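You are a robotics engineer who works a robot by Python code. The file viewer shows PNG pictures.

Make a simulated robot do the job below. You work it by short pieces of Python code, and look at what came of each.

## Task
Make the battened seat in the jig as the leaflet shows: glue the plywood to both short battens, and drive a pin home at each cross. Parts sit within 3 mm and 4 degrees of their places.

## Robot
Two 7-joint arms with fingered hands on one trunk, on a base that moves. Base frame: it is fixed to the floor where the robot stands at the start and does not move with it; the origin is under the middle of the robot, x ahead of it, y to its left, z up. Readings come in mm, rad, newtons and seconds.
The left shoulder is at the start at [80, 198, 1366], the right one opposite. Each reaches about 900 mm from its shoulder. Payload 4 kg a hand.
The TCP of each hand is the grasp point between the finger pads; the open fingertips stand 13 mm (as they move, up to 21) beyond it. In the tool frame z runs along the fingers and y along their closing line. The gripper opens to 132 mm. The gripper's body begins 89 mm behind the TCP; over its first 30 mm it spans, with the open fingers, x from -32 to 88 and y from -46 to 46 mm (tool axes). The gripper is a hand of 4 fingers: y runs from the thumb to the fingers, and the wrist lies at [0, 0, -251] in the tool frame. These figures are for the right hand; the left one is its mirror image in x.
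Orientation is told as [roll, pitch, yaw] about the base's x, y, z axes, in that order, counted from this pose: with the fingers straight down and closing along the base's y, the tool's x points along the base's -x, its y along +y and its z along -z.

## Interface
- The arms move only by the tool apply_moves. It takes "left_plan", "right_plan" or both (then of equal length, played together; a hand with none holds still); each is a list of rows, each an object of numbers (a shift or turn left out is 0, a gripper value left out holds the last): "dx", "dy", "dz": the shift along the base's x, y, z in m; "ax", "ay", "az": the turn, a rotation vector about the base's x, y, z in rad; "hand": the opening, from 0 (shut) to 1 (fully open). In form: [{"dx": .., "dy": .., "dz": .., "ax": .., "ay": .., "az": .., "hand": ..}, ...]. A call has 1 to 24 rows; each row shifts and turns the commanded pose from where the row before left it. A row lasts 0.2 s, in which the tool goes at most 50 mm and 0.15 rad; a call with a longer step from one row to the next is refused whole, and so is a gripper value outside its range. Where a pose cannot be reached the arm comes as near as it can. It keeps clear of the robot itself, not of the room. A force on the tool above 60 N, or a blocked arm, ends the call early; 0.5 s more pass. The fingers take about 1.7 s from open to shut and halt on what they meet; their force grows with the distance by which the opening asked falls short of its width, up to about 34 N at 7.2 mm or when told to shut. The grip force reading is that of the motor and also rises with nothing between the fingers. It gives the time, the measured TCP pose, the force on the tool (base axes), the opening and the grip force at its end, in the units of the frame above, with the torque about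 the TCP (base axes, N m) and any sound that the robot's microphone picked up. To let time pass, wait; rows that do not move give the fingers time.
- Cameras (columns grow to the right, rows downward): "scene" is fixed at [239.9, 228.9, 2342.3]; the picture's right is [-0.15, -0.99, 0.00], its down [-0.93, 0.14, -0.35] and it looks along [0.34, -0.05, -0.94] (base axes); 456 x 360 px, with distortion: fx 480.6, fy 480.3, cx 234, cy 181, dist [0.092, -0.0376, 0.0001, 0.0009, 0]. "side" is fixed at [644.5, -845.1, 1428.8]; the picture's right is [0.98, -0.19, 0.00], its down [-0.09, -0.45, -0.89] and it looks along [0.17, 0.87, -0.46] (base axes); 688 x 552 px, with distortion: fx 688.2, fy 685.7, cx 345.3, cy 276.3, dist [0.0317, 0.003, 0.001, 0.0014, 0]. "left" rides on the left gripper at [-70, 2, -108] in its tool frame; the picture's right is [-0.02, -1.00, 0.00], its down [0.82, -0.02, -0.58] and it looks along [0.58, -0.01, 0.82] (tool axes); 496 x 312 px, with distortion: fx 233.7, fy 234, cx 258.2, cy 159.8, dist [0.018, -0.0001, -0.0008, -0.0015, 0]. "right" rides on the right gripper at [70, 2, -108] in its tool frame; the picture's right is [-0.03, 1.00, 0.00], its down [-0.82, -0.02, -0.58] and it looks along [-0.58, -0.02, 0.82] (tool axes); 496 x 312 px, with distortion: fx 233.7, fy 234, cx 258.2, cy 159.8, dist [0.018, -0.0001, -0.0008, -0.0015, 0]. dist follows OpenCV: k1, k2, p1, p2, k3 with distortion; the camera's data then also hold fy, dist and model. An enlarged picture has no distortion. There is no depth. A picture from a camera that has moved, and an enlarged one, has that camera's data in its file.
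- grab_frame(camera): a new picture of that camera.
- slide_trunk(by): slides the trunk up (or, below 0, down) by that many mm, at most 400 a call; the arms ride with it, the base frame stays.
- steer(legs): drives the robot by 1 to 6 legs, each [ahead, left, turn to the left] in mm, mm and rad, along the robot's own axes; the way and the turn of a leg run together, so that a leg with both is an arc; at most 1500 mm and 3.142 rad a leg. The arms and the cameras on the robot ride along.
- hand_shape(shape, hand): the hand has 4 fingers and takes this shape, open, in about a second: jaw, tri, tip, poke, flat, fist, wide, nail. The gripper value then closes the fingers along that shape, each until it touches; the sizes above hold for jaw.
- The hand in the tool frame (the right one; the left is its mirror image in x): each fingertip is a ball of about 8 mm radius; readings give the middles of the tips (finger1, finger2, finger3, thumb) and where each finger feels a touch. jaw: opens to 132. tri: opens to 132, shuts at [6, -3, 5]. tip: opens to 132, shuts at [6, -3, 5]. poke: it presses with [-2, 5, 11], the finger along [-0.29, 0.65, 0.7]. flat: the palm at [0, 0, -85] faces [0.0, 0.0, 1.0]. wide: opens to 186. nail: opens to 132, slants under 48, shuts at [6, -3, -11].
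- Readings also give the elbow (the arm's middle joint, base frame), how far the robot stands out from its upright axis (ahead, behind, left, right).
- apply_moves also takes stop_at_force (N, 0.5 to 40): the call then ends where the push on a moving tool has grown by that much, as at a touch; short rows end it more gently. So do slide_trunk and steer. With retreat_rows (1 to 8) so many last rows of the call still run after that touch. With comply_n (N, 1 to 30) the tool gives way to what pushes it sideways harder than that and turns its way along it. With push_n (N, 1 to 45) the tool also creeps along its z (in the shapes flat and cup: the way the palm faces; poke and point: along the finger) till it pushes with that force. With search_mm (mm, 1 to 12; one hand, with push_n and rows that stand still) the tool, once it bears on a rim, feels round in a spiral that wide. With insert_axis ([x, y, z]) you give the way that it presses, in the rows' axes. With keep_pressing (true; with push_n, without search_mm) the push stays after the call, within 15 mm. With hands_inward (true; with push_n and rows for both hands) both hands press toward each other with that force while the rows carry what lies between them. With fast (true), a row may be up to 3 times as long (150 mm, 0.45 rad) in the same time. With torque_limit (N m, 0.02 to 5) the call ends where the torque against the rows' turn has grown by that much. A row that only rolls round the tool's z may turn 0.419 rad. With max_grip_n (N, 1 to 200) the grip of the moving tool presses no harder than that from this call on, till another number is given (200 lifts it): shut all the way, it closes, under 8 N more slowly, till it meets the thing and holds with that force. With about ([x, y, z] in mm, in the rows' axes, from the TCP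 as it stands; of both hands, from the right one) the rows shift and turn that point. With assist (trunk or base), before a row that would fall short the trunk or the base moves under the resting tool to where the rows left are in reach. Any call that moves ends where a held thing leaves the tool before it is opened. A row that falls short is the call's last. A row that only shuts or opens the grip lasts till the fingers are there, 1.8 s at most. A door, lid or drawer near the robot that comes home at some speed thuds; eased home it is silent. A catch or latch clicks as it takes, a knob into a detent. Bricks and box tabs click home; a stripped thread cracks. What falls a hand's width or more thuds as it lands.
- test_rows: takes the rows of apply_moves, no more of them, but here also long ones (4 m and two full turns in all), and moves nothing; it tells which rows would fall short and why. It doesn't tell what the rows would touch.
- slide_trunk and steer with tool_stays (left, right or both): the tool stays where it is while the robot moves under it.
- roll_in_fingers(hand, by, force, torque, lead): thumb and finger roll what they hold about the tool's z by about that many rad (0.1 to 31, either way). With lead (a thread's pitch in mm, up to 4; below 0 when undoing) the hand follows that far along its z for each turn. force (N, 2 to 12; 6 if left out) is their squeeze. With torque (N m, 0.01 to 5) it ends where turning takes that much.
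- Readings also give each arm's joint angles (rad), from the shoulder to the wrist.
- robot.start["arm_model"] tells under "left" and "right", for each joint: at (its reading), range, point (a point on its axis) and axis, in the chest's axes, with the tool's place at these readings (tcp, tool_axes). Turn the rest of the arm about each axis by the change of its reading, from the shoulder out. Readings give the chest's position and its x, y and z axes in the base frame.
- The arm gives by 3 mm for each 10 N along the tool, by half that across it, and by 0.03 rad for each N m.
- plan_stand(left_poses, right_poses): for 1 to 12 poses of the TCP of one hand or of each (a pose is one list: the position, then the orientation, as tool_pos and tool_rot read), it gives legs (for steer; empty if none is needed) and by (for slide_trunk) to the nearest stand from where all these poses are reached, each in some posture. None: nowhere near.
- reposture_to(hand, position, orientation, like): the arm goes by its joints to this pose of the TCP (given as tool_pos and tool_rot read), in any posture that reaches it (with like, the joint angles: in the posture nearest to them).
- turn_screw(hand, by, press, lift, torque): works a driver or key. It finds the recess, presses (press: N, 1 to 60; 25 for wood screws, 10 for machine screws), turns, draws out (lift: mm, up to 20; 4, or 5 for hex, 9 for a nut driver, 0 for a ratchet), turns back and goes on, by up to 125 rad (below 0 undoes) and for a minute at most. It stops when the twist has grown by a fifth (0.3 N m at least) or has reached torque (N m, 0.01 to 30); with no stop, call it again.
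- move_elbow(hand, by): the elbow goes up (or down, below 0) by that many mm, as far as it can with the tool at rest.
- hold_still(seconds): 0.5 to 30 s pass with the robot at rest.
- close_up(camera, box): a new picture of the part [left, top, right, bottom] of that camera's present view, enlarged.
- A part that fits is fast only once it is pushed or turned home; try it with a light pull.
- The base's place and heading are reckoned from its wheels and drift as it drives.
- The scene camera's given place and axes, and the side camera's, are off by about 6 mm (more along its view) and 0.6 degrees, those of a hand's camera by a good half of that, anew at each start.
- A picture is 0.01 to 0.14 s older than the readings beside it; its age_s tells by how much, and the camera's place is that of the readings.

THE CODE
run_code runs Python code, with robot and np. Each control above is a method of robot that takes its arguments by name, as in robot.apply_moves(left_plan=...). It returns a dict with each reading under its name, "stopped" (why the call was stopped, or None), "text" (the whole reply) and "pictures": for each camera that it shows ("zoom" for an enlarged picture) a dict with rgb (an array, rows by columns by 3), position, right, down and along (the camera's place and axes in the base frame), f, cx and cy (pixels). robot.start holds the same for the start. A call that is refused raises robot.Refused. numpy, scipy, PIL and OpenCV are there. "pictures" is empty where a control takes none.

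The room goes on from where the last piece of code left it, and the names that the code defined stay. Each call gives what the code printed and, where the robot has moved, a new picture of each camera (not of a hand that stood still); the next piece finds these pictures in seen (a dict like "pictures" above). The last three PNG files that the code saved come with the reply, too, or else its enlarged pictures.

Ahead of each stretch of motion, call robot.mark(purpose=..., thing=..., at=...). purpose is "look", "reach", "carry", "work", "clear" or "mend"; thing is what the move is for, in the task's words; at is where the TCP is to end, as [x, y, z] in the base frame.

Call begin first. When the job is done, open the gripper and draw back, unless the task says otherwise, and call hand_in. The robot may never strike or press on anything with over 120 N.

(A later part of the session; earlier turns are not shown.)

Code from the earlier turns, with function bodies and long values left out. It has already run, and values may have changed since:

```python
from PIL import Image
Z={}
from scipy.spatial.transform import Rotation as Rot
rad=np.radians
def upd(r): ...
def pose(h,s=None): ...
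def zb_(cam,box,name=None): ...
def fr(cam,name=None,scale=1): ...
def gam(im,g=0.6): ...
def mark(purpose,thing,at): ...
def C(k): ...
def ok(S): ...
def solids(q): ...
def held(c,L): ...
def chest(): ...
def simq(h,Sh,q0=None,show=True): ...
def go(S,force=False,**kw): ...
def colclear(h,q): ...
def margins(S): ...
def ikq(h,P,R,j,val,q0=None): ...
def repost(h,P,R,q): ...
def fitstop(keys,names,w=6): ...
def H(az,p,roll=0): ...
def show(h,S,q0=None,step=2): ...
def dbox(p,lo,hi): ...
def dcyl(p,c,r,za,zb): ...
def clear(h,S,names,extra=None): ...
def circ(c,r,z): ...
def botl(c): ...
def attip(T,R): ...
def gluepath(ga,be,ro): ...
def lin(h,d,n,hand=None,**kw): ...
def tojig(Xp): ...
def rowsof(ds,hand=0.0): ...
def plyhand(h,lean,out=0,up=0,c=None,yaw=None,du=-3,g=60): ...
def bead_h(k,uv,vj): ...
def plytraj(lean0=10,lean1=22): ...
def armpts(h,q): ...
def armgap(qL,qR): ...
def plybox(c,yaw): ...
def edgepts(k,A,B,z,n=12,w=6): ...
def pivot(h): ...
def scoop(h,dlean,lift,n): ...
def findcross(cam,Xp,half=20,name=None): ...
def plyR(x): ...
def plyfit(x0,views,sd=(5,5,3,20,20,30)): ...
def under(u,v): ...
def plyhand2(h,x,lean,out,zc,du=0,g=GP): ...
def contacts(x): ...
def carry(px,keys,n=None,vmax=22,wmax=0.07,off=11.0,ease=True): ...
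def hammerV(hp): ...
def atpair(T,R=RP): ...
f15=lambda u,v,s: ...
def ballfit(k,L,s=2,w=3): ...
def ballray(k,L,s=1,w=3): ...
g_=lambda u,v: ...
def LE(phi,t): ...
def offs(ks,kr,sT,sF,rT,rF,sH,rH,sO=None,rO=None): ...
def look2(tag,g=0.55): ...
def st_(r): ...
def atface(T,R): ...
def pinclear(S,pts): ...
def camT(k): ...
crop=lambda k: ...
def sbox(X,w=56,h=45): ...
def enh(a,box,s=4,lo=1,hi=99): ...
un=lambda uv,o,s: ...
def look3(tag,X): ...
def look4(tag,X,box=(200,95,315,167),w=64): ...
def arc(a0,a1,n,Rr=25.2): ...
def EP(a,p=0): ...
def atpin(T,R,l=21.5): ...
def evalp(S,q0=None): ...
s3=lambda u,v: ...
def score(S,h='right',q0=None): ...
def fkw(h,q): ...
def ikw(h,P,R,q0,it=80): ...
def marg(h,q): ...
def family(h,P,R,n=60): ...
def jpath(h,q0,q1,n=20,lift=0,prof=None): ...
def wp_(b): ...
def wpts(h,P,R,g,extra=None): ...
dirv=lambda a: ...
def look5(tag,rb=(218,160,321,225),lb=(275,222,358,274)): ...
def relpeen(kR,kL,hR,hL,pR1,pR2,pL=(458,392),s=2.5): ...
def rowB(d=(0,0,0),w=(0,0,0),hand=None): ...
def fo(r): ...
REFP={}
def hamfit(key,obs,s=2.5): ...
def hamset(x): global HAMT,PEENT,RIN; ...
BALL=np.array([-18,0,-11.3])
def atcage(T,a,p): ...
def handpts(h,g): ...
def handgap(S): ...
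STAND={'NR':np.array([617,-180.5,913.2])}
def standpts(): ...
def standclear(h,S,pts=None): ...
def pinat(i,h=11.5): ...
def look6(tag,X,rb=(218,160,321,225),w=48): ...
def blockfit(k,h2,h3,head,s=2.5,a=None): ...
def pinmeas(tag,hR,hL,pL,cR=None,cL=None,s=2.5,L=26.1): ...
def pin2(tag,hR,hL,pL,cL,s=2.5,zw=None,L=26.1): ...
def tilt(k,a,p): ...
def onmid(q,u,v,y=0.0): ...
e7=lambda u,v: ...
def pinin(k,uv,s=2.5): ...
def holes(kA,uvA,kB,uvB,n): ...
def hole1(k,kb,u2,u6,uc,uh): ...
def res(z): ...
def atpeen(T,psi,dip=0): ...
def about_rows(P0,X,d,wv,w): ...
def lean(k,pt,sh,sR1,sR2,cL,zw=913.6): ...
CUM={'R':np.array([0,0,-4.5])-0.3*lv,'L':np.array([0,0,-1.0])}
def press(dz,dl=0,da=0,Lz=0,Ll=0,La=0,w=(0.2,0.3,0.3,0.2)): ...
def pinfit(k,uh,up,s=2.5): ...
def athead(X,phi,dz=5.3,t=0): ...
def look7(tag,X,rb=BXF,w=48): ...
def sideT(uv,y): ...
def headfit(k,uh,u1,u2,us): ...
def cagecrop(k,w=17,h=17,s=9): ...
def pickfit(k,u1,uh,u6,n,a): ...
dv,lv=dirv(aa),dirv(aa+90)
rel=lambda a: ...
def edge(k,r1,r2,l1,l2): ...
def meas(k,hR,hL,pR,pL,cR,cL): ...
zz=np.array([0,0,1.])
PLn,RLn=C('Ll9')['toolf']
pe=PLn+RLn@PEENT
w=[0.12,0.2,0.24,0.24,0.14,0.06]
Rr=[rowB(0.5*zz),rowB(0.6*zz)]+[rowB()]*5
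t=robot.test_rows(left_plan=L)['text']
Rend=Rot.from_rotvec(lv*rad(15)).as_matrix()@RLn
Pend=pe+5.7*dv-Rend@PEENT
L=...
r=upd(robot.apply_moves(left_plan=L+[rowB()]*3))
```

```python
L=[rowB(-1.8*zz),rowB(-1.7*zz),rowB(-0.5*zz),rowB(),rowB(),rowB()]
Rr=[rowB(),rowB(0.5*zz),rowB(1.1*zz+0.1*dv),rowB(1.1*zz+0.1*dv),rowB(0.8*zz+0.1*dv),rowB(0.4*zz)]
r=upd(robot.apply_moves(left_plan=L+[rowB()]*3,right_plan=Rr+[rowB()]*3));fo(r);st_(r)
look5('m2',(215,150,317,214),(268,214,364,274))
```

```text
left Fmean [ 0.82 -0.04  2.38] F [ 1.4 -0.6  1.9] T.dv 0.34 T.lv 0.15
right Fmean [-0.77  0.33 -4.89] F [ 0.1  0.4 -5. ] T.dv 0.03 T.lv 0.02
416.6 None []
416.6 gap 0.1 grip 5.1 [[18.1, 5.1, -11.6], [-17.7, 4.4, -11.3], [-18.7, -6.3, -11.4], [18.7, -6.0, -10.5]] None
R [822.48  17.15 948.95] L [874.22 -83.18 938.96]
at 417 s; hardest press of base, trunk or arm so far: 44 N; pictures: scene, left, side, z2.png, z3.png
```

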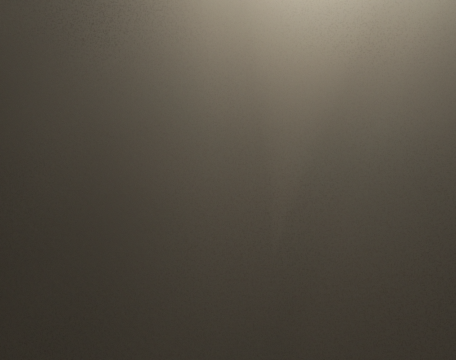

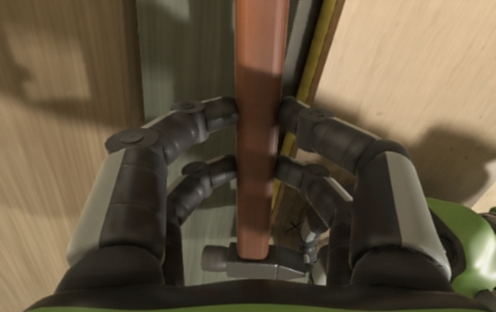

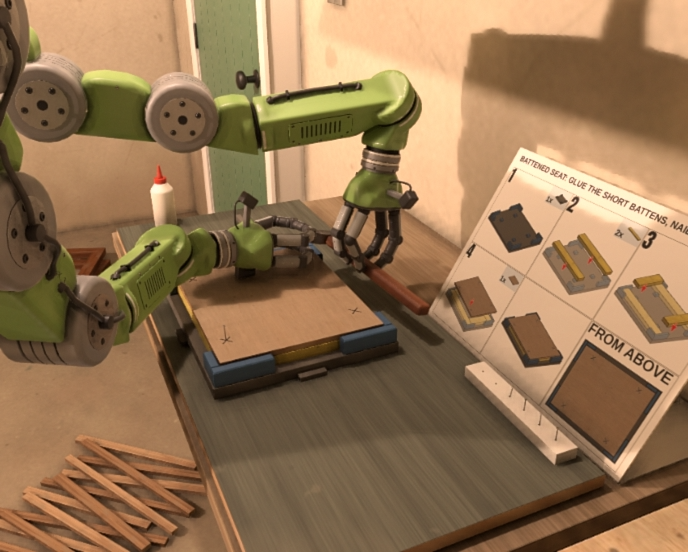

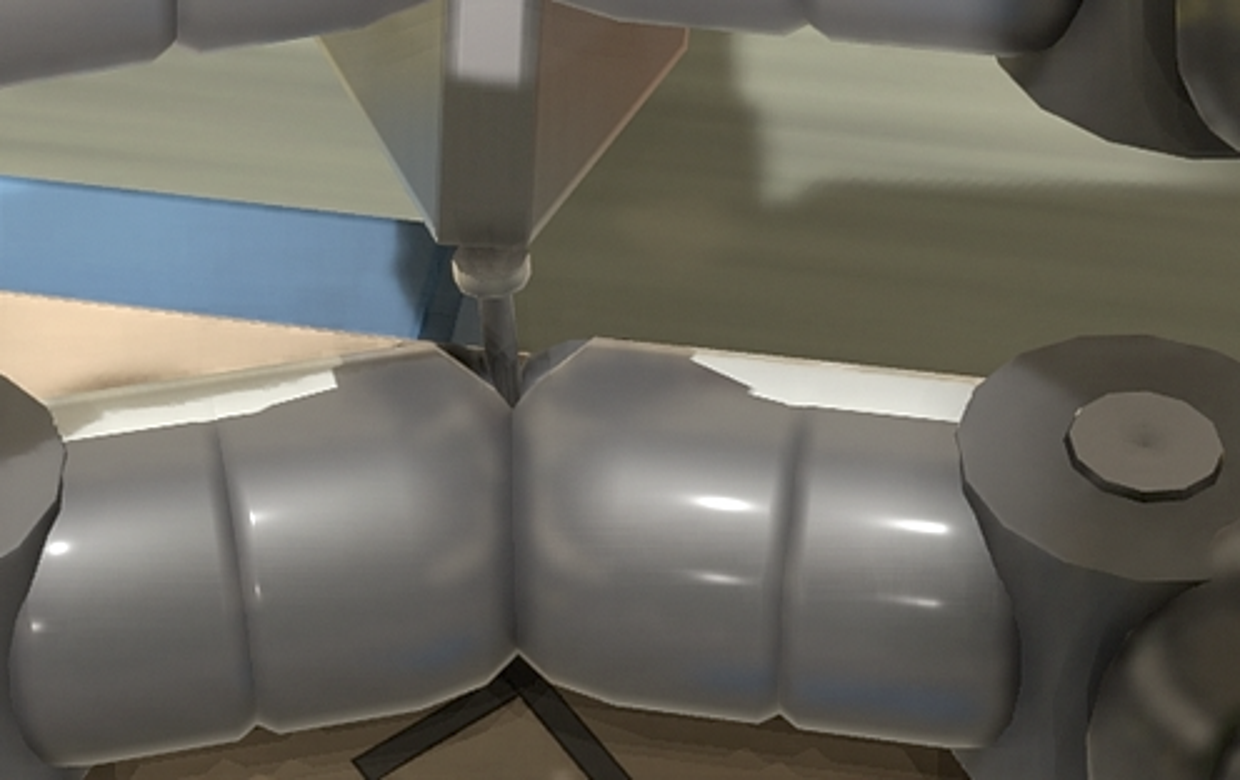

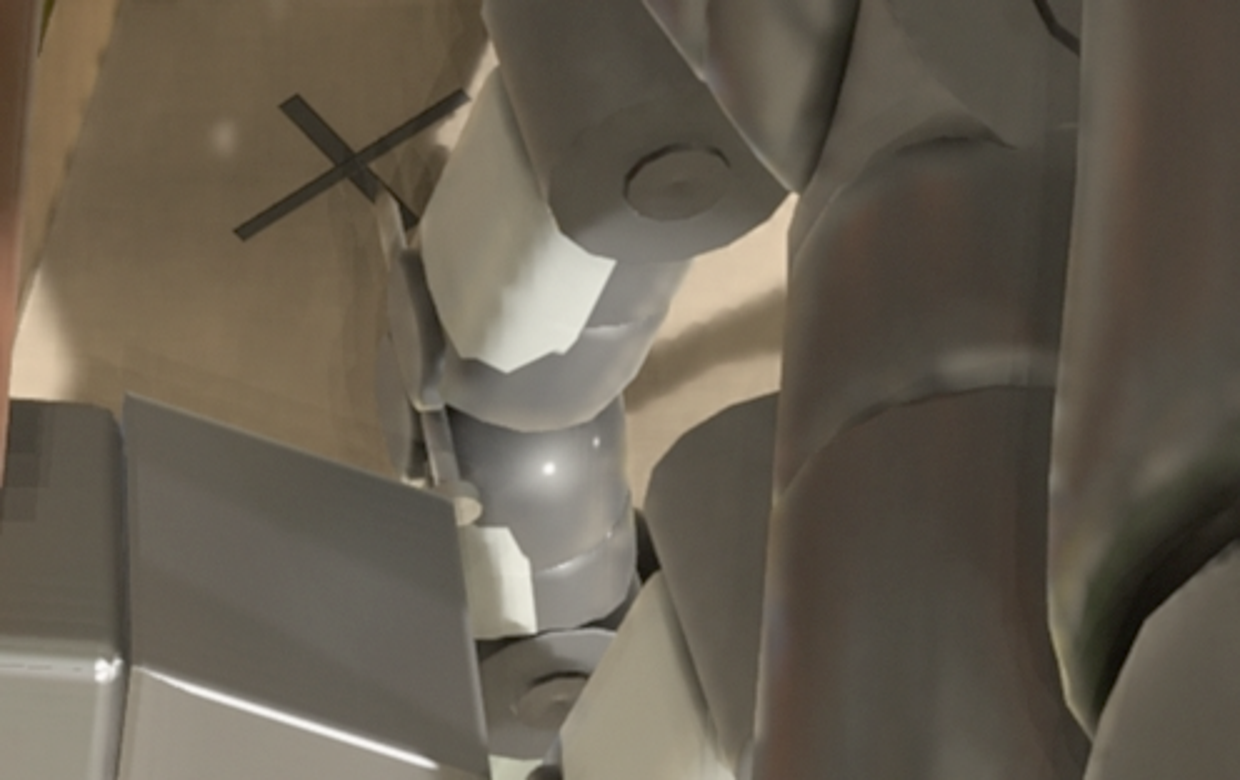

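```python
import inspect, linecache
print(BALL,CUM,STAND)
look5('m3',(215,150,317,214),(268,214,364,274))
a=fr('right');b=fr('left')
Image.fromarray(np.vstack([a['rgb'],b['rgb']])).resize((992,1248),Image.BICUBIC).save('z1.png')
print(pose('right'),pose('left'))
```

```text
[-18.    0.  -11.3] {'R': array([  2.07,  -8.87, -34.2 ]), 'L': array([ 2.5 ,  0.24, -6.2 ])} {'NR': array([ 617. , -180.5,  913.2])}
R [822.48  17.15 948.95] L [874.22 -83.18 938.96]
(array([822.16,  17.04, 948.2 ]), array([[ 0.14,  0.17,  0.98],
       [ 0.02, -0.99,  0.17],
       [ 0.99, -0.  , -0.14]])) (array([874.14, -83.9 , 939.2 ]), array([[-0.17,  0.96, -0.21],
       [ 0.99,  0.16, -0.07],
       [-0.03, -0.22, -0.98]]))
at 417 s; hardest press of base, trunk or arm so far: 44 N; pictures: z2.png, z3.png, z1.png
```

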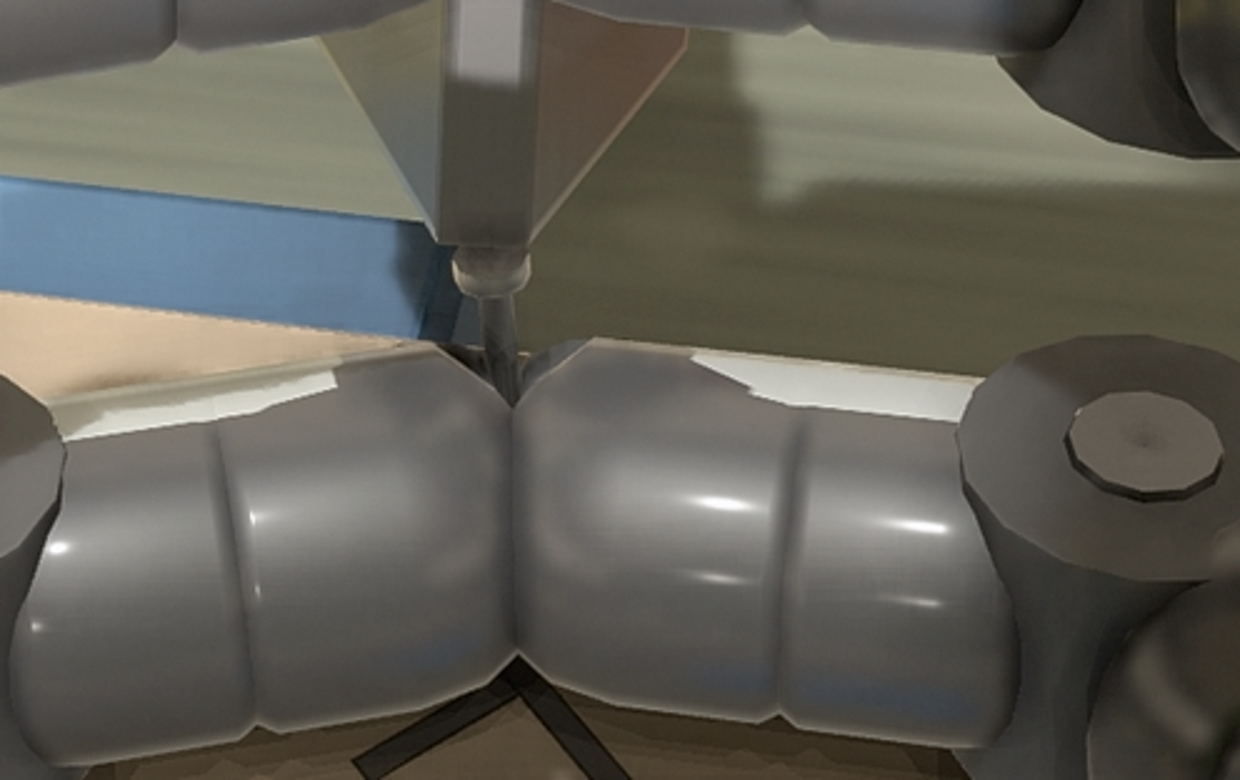

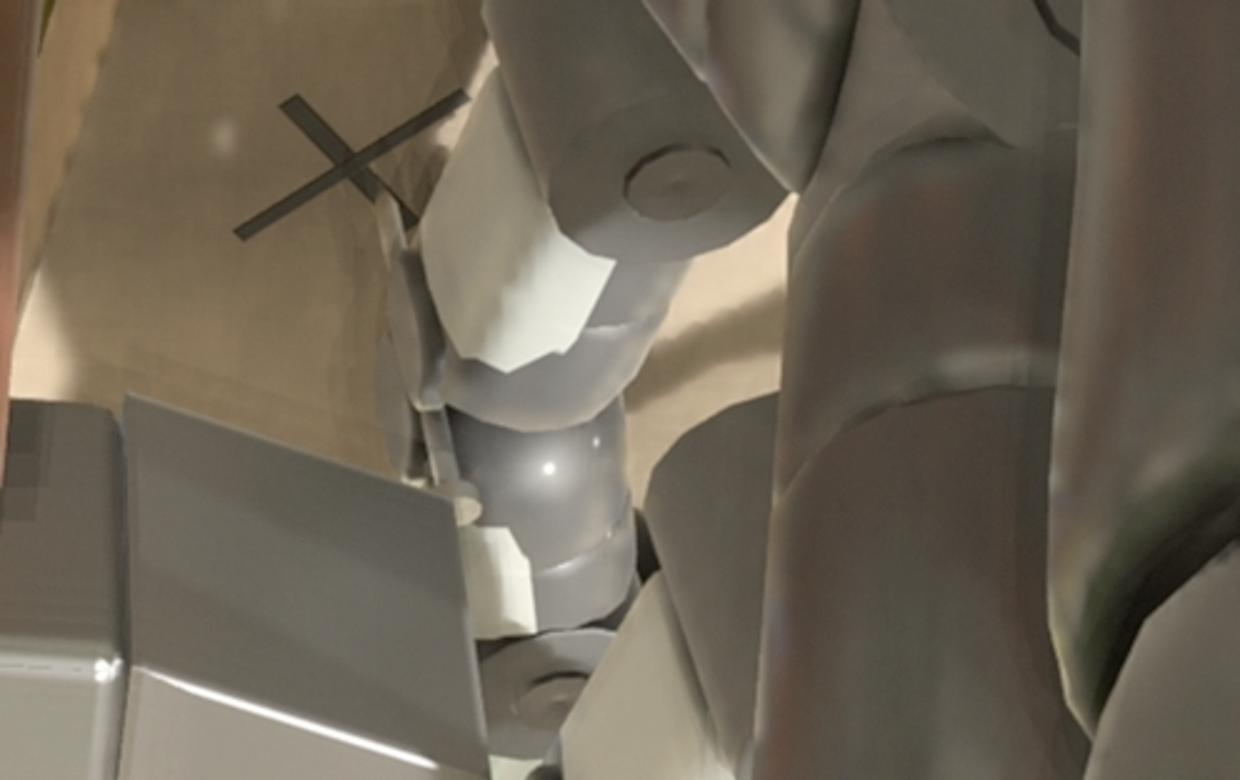

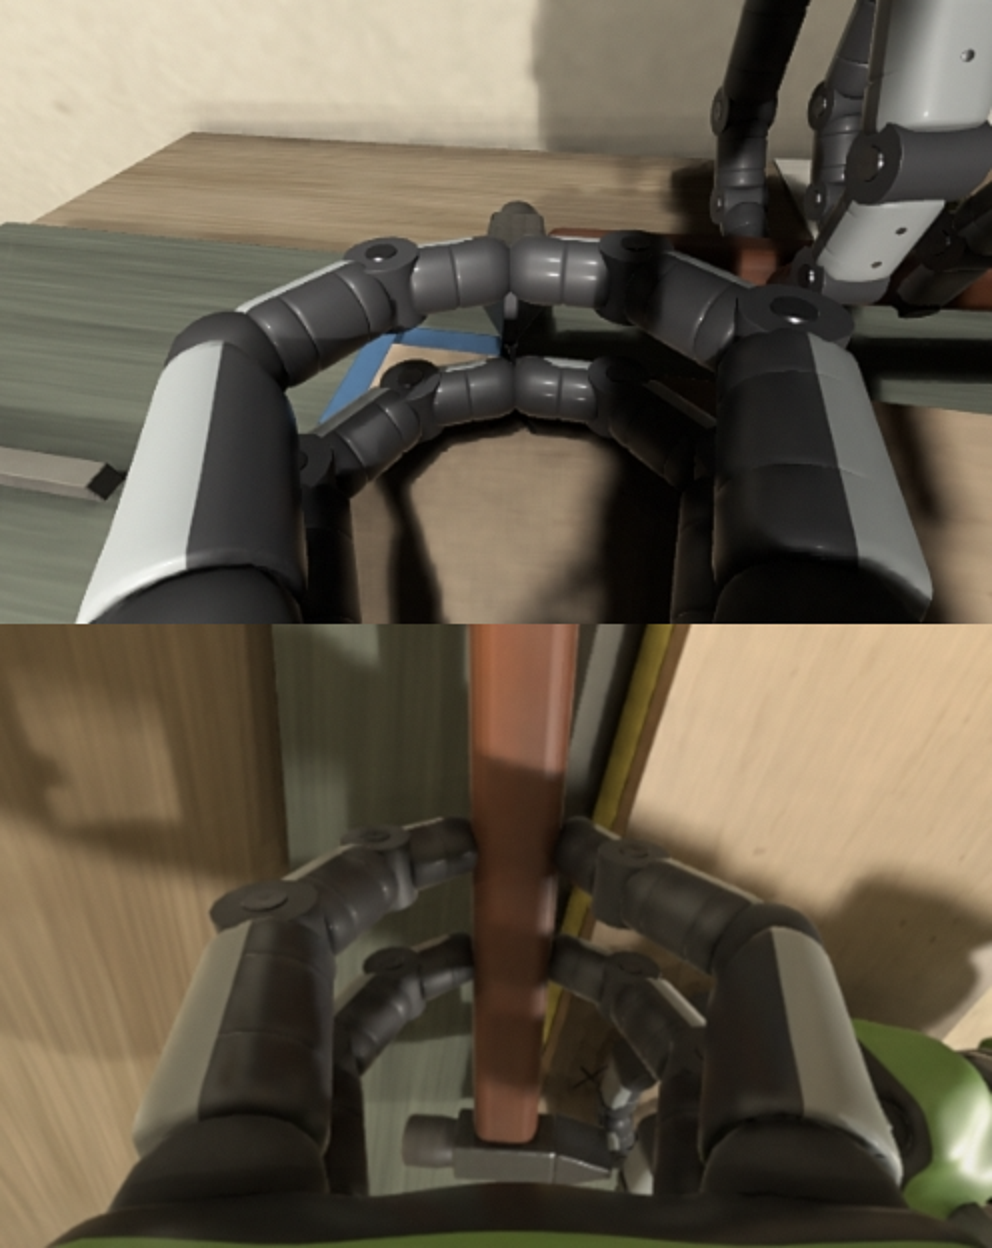

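```python
mark('mend','pin at the far left cross',pose('right')[0])
r=upd(robot.apply_moves(right_plan=[rowB()]*4,max_grip_n=3.2));fo(r);st_(r)
look5('m4',(215,150,317,214),(268,214,364,274))
```

```text
left Fmean [ 1.24 -0.18  2.14] F [ 1.8 -1.1  2.1] T.dv 0.34 T.lv 0.20
right Fmean [-1.22  0.14 -4.91] F [-0.6  1.1 -4.8] T.dv 0.01 T.lv 0.01
417.8 None []
417.8 gap 0.1 grip 3.2 [[18.0, 5.9, -11.0], [-17.7, 4.4, -11.3], [-18.7, -6.3, -11.4], [18.4, -7.2, -11.3]] [None, None, [-15.2, -1.5, -4.5], None]
R [822.51  17.25 948.95] L [874.24 -83.05 938.95]
at 418 s; hardest press of base, trunk or arm so far: 44 N; pictures: scene, side, z2.png, z3.png
```

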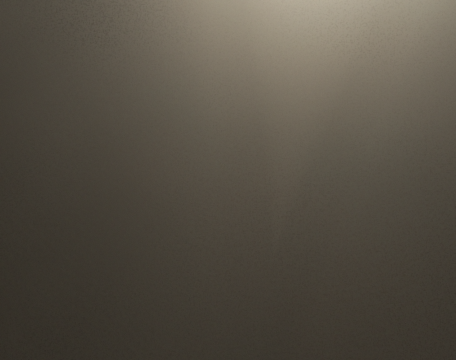

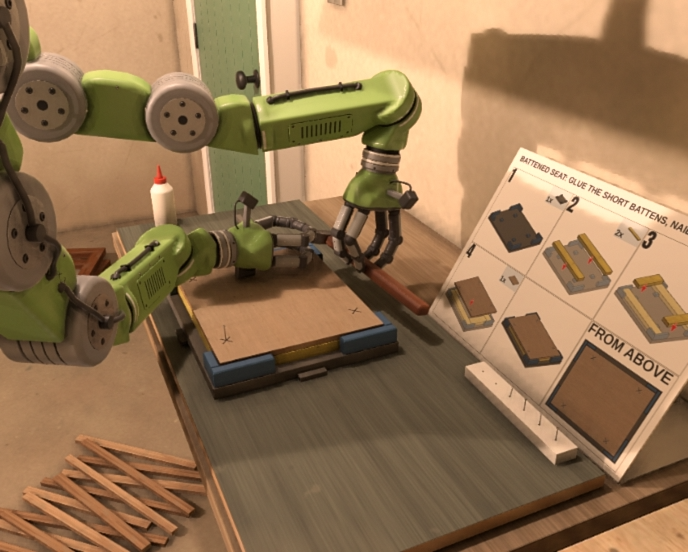

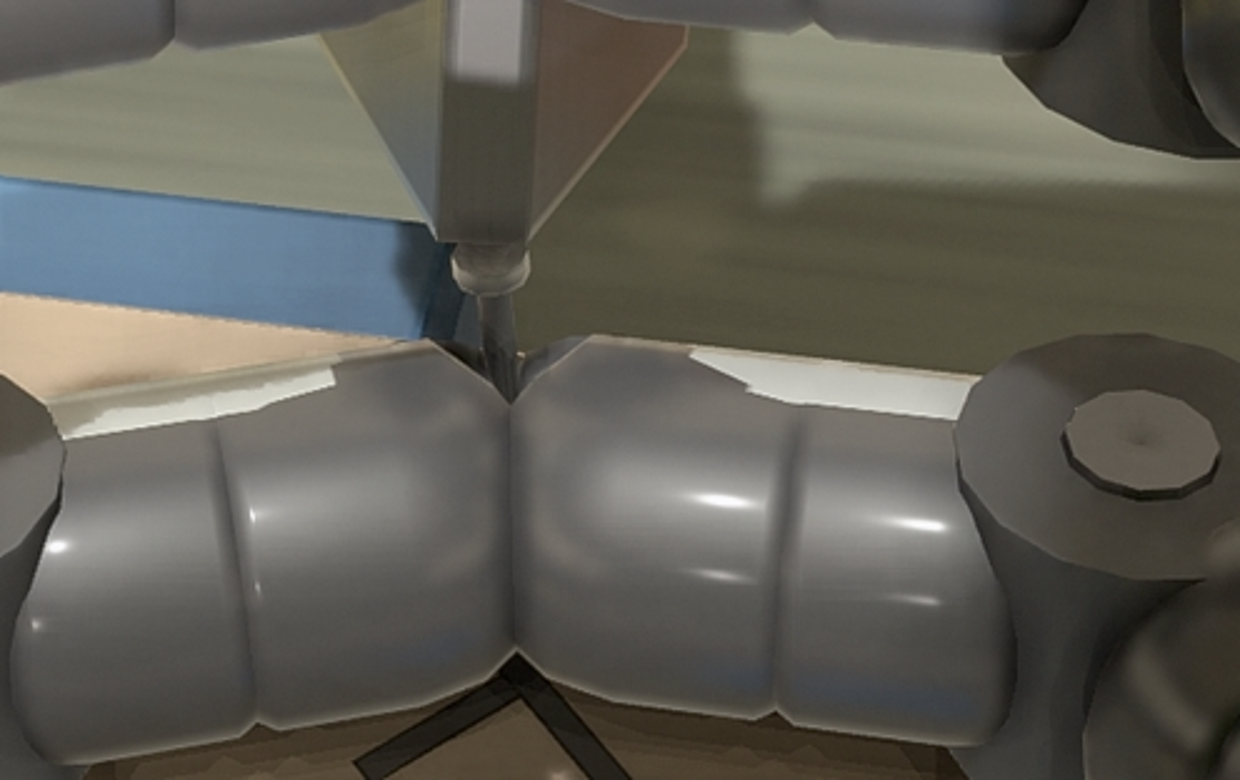

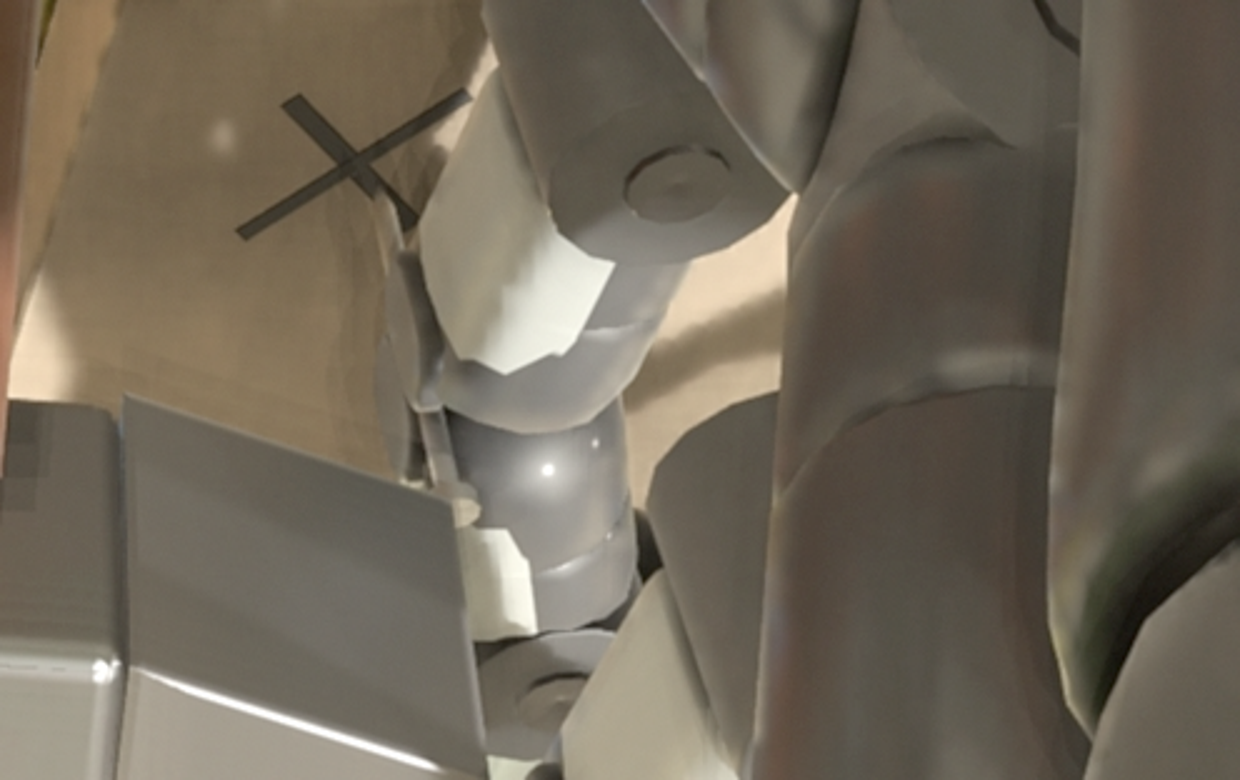

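```python
r=upd(robot.apply_moves(right_plan=[rowB()]*4,max_grip_n=1.9));fo(r);st_(r)
look5('m5',(215,150,317,214),(268,214,364,274))
```

```text
left Fmean [ 1.1  -0.22  1.96] F [1.6 0.9 2.7] T.dv 0.34 T.lv 0.19
right Fmean [-1.55  0.13 -4.72] F [-1.8  0.  -5.1] T.dv -0.02 T.lv -0.05
418.8 None []
418.8 gap 0.1 grip 1.9 [[18.0, 5.9, -11.0], [-17.7, 4.4, -11.3], [-18.7, -6.3, -11.4], [18.4, -7.2, -11.3]] [None, None, [-14.6, -0.6, -4.4], None]
R [822.51  17.25 949.05] L [874.29 -83.07 939.  ]
at 419 s; hardest press of base, trunk or arm so far: 44 N; pictures: scene, side, z2.png, z3.png
```

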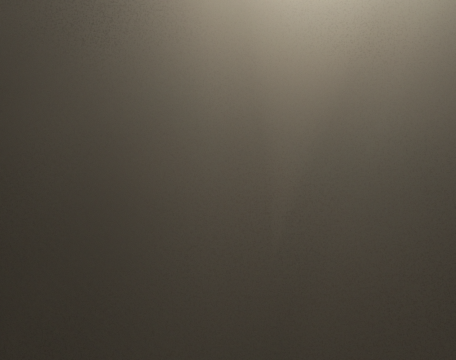

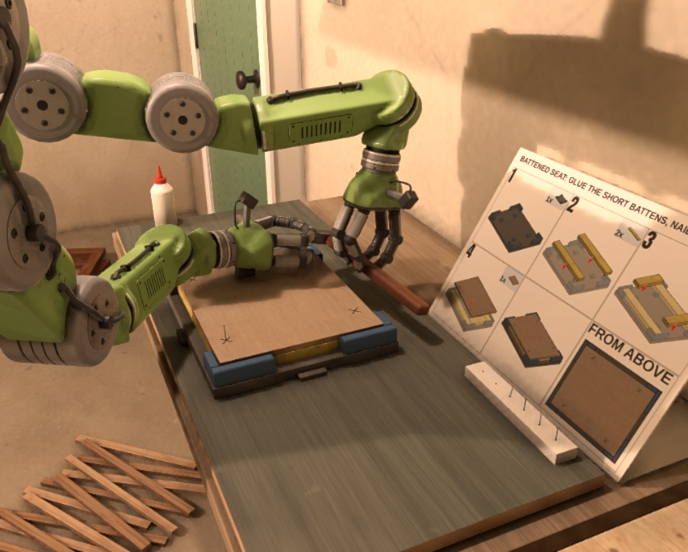

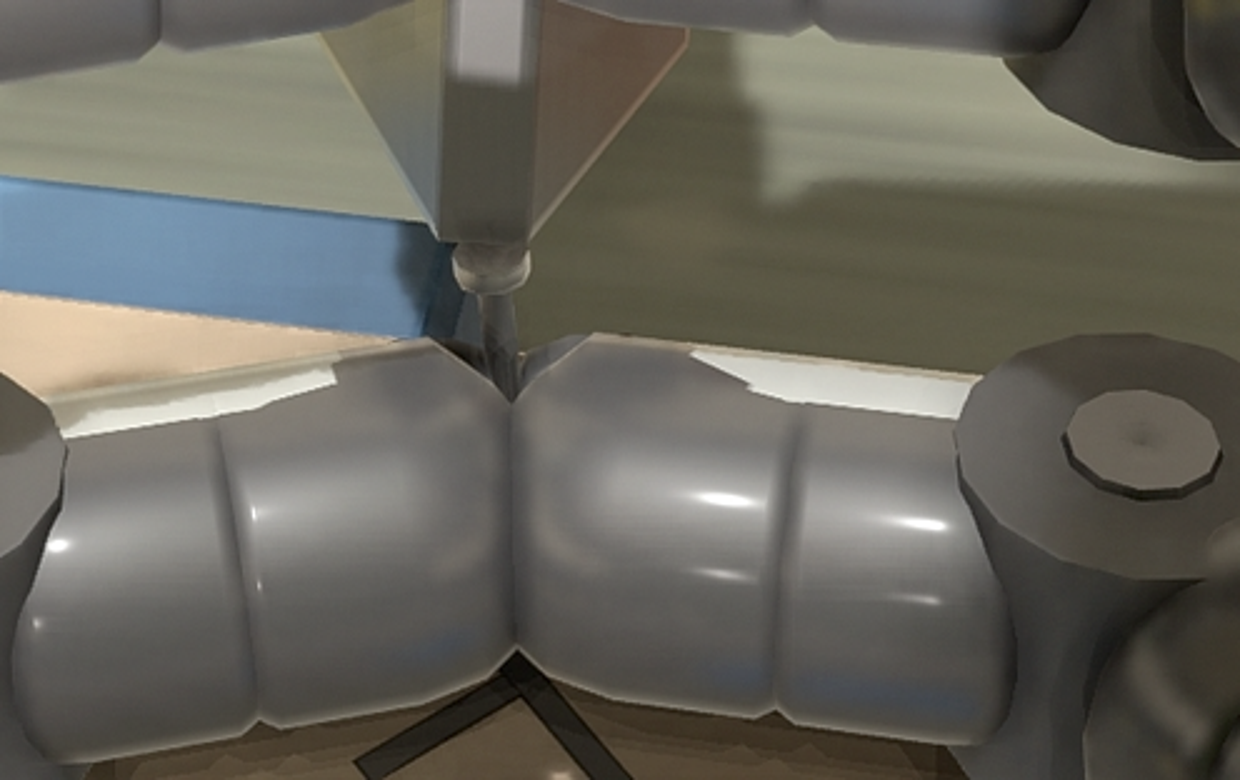

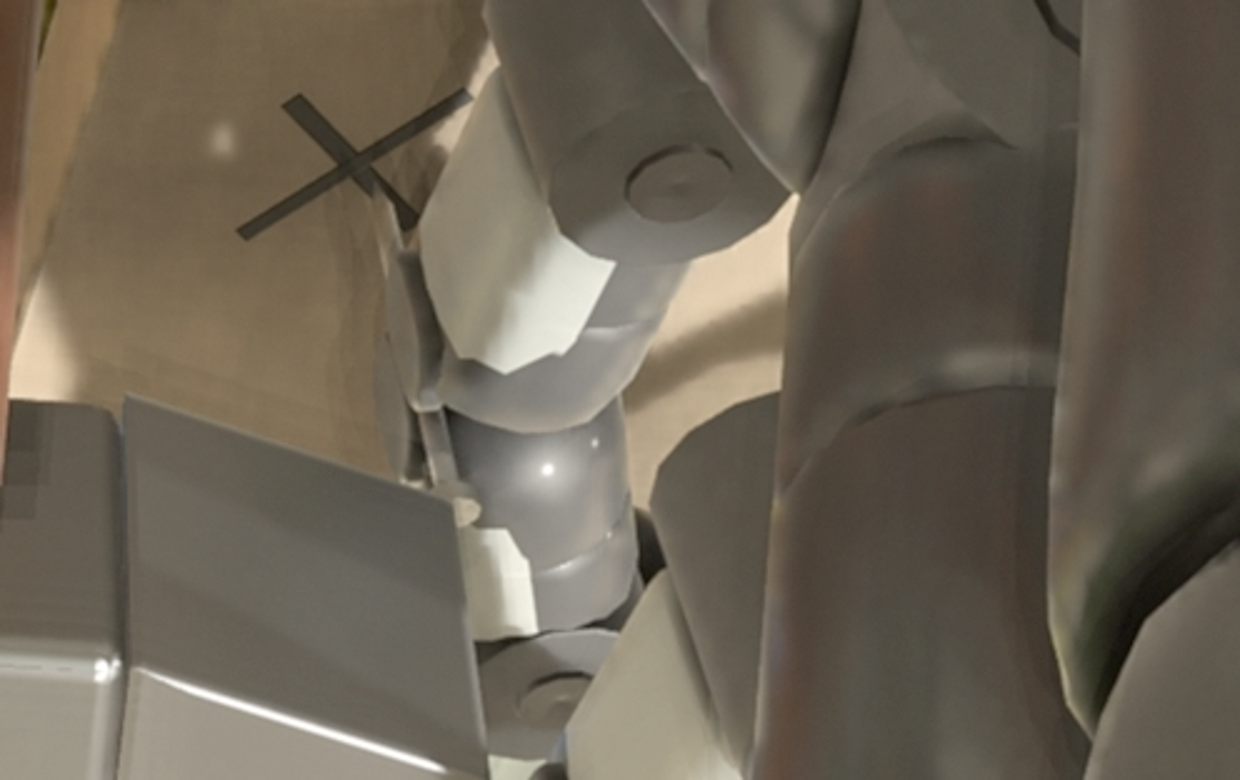

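```python
Z['Lt']=zb_('left',[276,245,356,295]);Image.fromarray(gam(Z['Lt']['rgb'],0.65)).resize((1240,780),Image.BICUBIC).save('z1.png')
Z['Rt']=zb_('right',[200,92,320,168]);Image.fromarray(gam(Z['Rt']['rgb'],0.7)).resize((1240,780),Image.BICUBIC).save('z2.png')
p=zb_('side',[290,215,370,279]);Image.fromarray(gam(p['rgb'],0.7)).resize((1240,995),Image.BICUBIC).save('z3.png')
print(REFP)
```

```text
{'eb': array([104.5 , -42.77,  16.94]), 'bb': array([ 95.85, -20.73,  16.8 ]), 'bt': array([ 96.64, -20.2 ,  -2.66]), 'et': array([105.28, -42.3 ,  -2.49]), 'bf': array([117.34, -20.5 ,  -1.67])}
at 419 s; hardest press of base, trunk or arm so far: 44 N; pictures: z1.png, z2.png, z3.png
```

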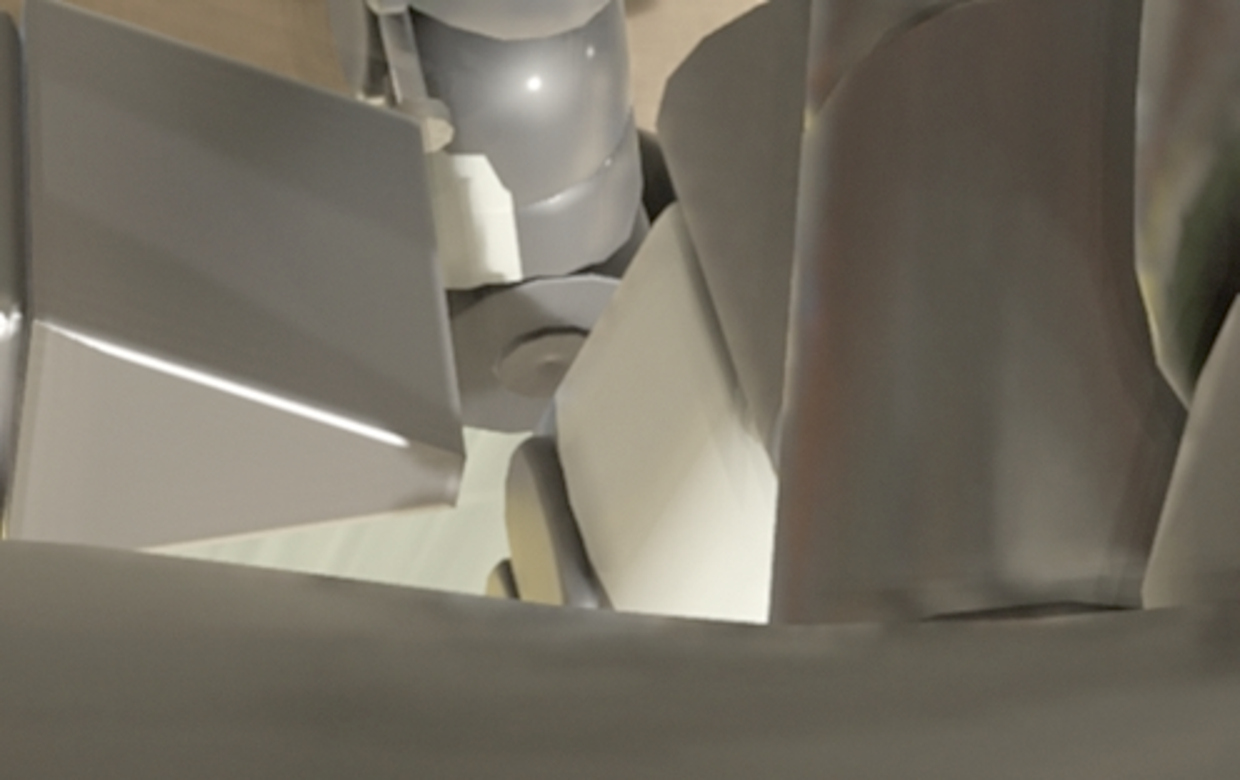

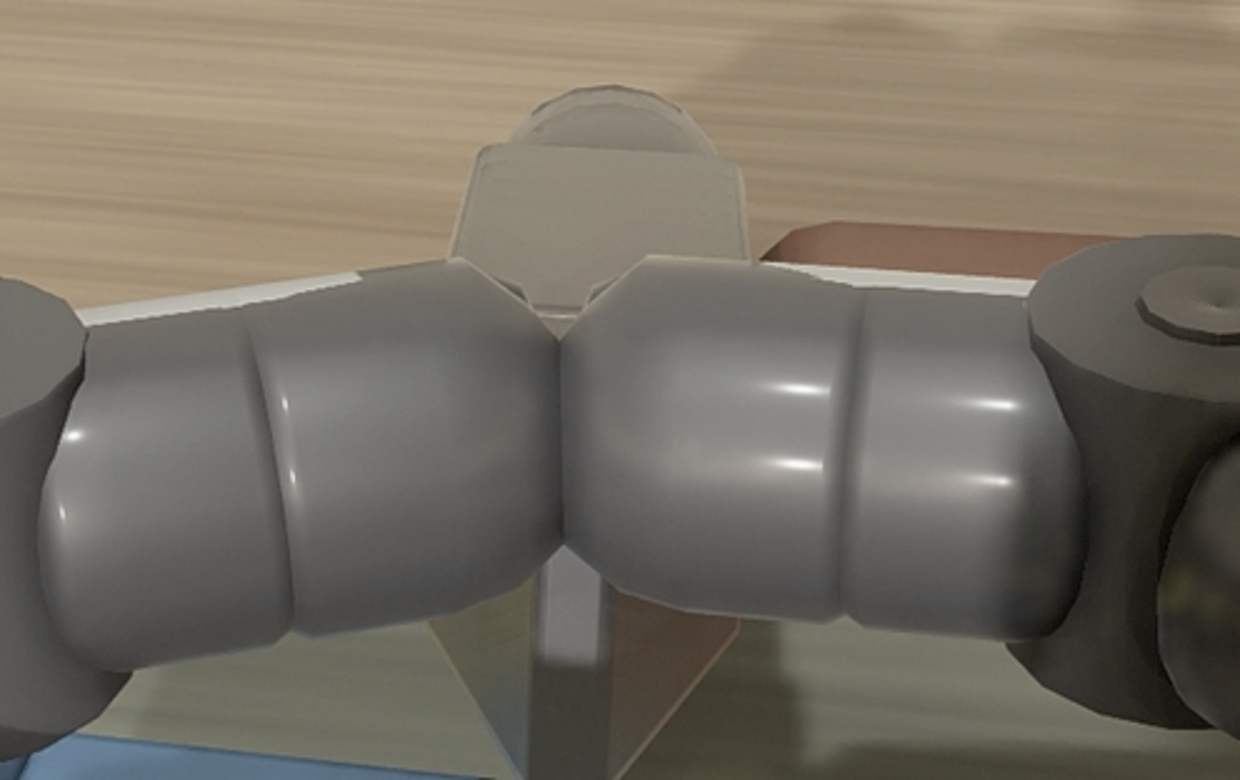

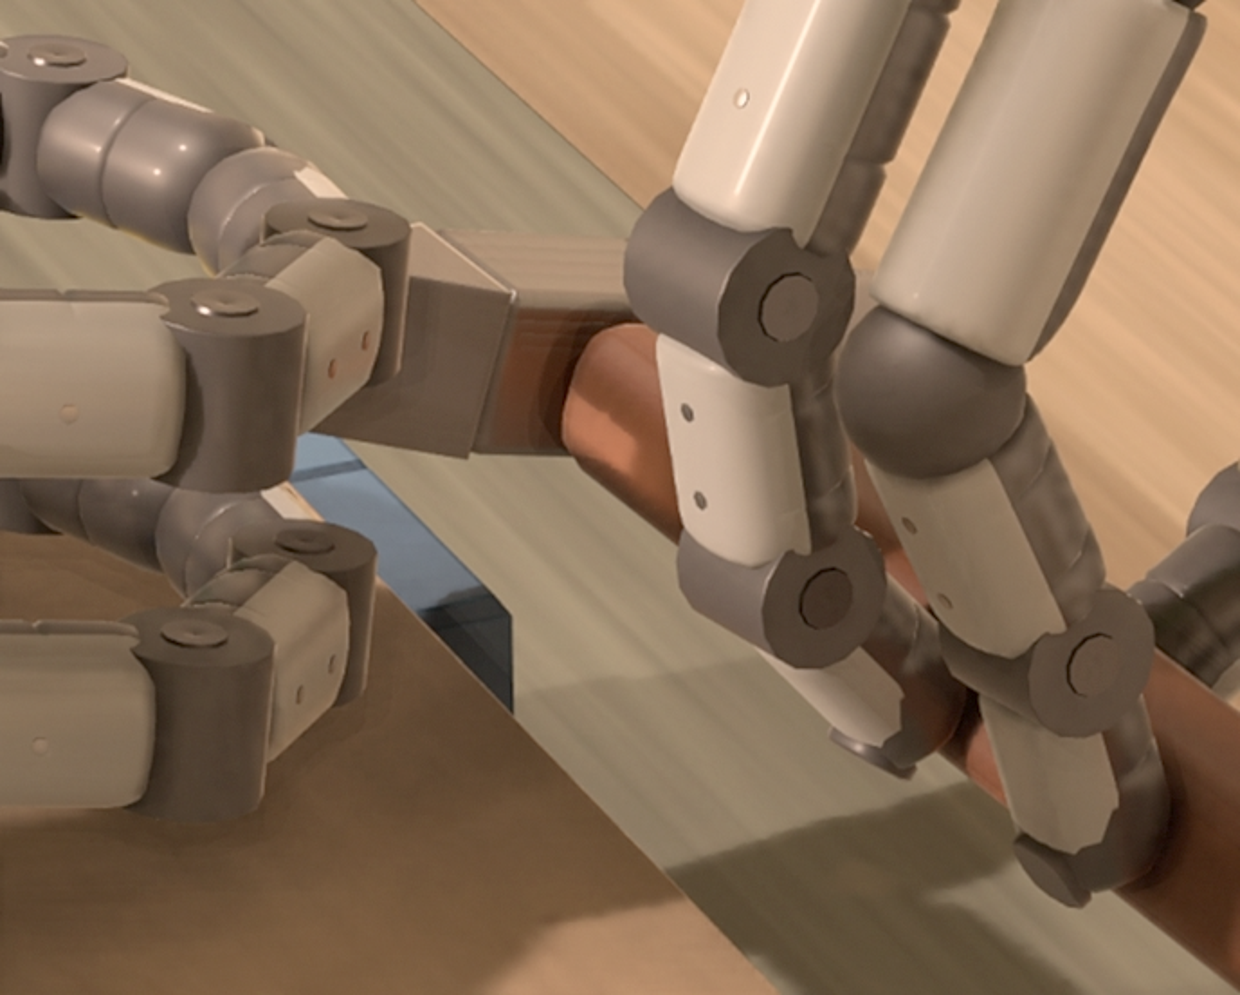

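```python
r=press(0,Lz=-3.5)
look5('m6',(215,150,317,214),(268,214,364,274))
```

```text
left Fmean [ 0.56 -0.36  3.42] F [ 1.3 -0.4  1.9] T.dv 0.46 T.lv 0.25
right Fmean [-1.14  0.16 -6.11] F [-0.9  0.5 -6.5] T.dv 0.00 T.lv -0.02
420.3 None []
420.3 gap 0.1 grip 1.4 [[18.0, 5.9, -11.0], [-17.7, 4.4, -11.3], [-18.7, -6.3, -11.4], [18.4, -7.2, -11.3]] [None, None, [-15.0, -1.1, -4.0], None]
R [822.61  17.22 948.76] L [875.69 -82.93 935.67]
at 420 s; hardest press of base, trunk or arm so far: 44 N; pictures: scene, side, z2.png, z3.png
```

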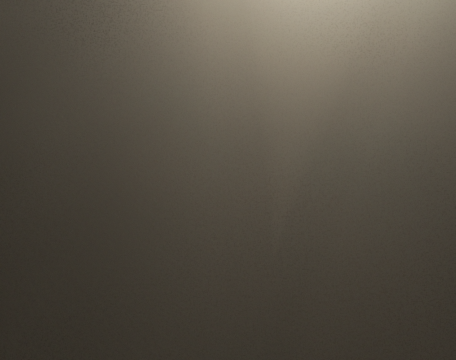

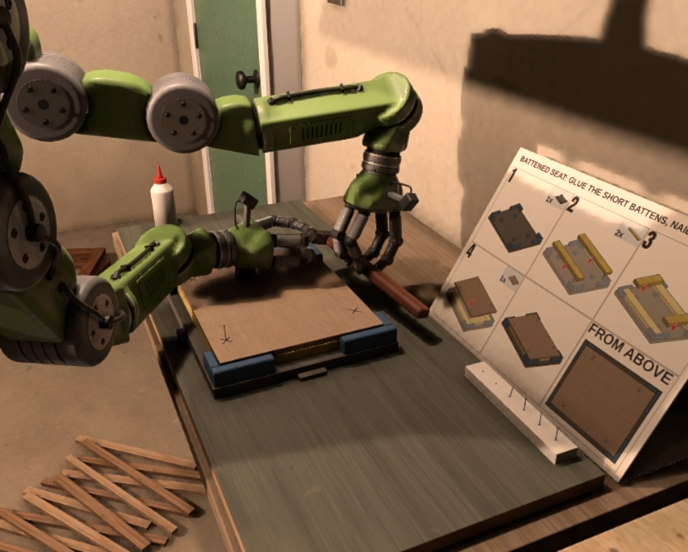

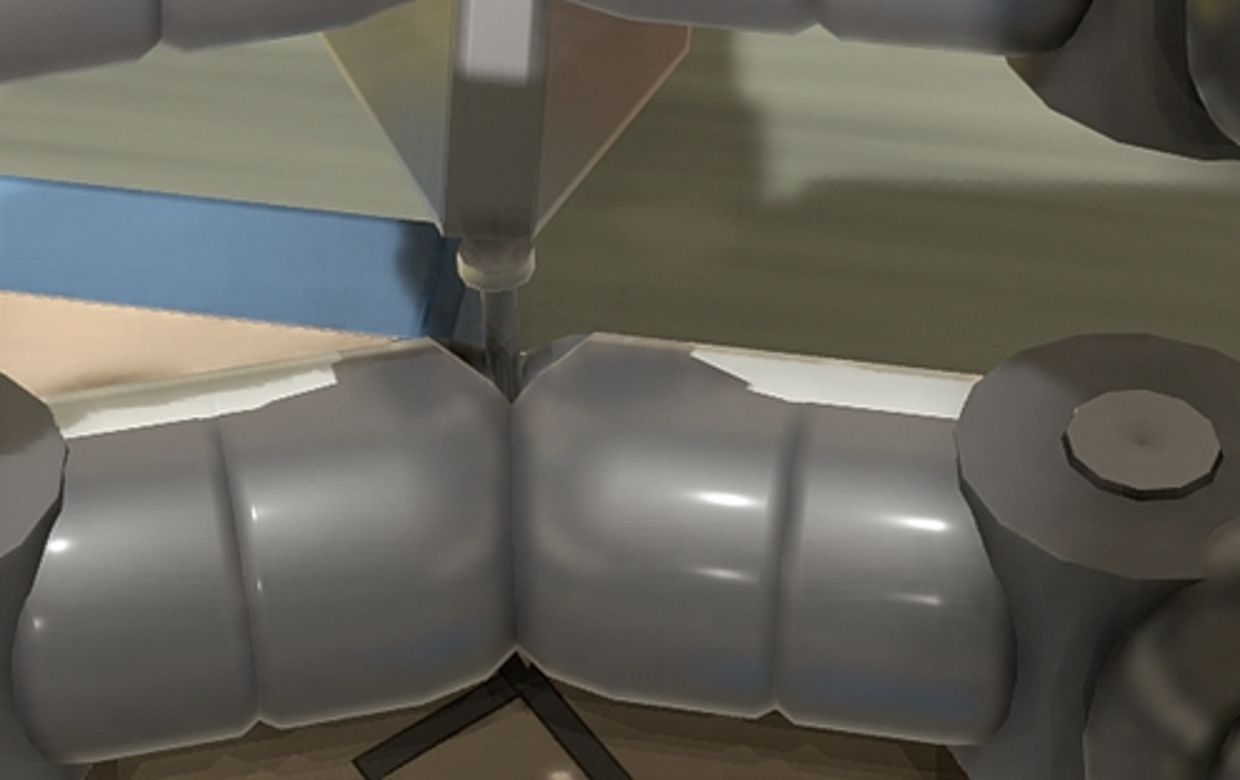

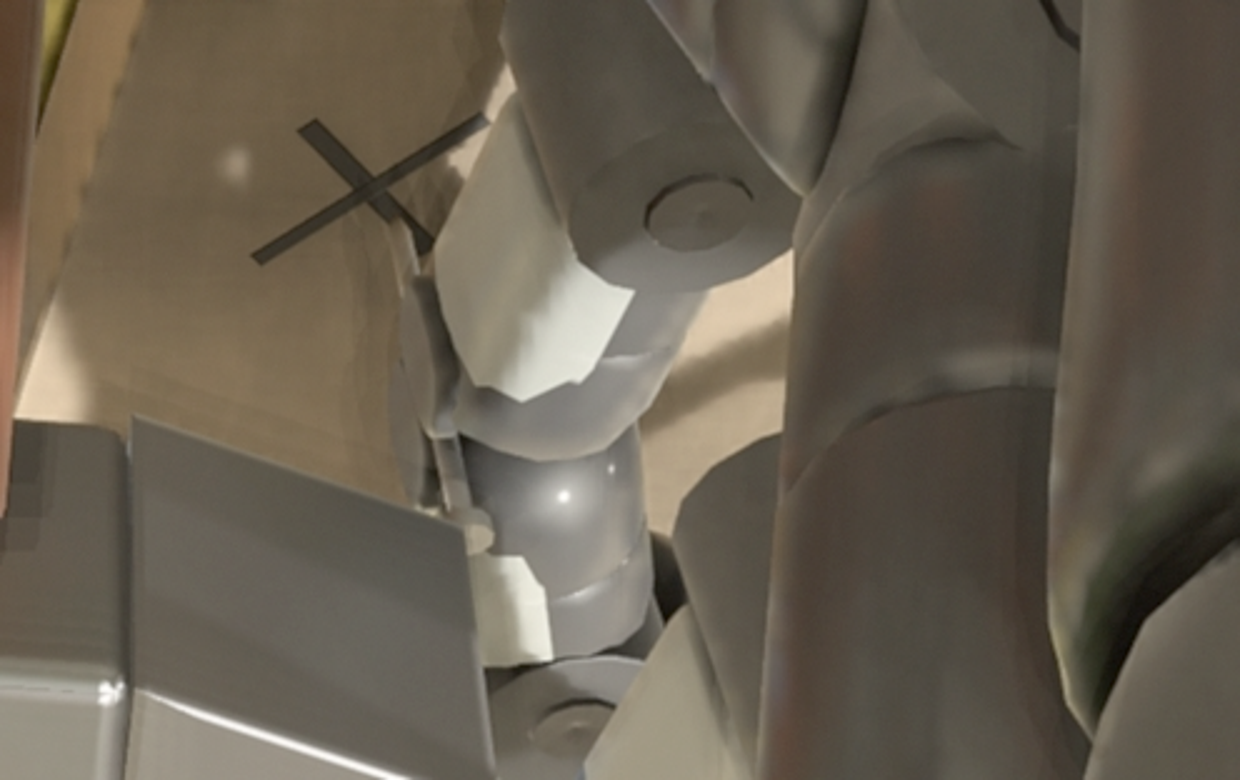

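```python
r=press(0,La=1.3,Ll=-0.9,Lz=-0.5)
look5('m7',(215,150,317,214),(268,214,364,274))
```

```text
left Fmean [0.22 0.06 3.58] F [ 0.8 -0.3  4. ] T.dv 0.51 T.lv 0.27
right Fmean [-0.5  -0.11 -6.34] F [ 0.2 -1.1 -6.9] T.dv -0.02 T.lv -0.01
421.8 None []
421.8 gap 0.1 grip 1.6 [[18.0, 5.9, -11.0], [-17.7, 4.4, -11.3], [-18.7, -6.3, -11.4], [18.4, -7.2, -11.3]] [None, [-14.4, 0.0, -3.9], [-15.6, -0.2, -3.7], None]
R [822.75  17.2  948.81] L [875.73 -83.18 935.6 ]
at 422 s; hardest press of base, trunk or arm so far: 44 N; pictures: scene, side, z2.png, z3.png
```

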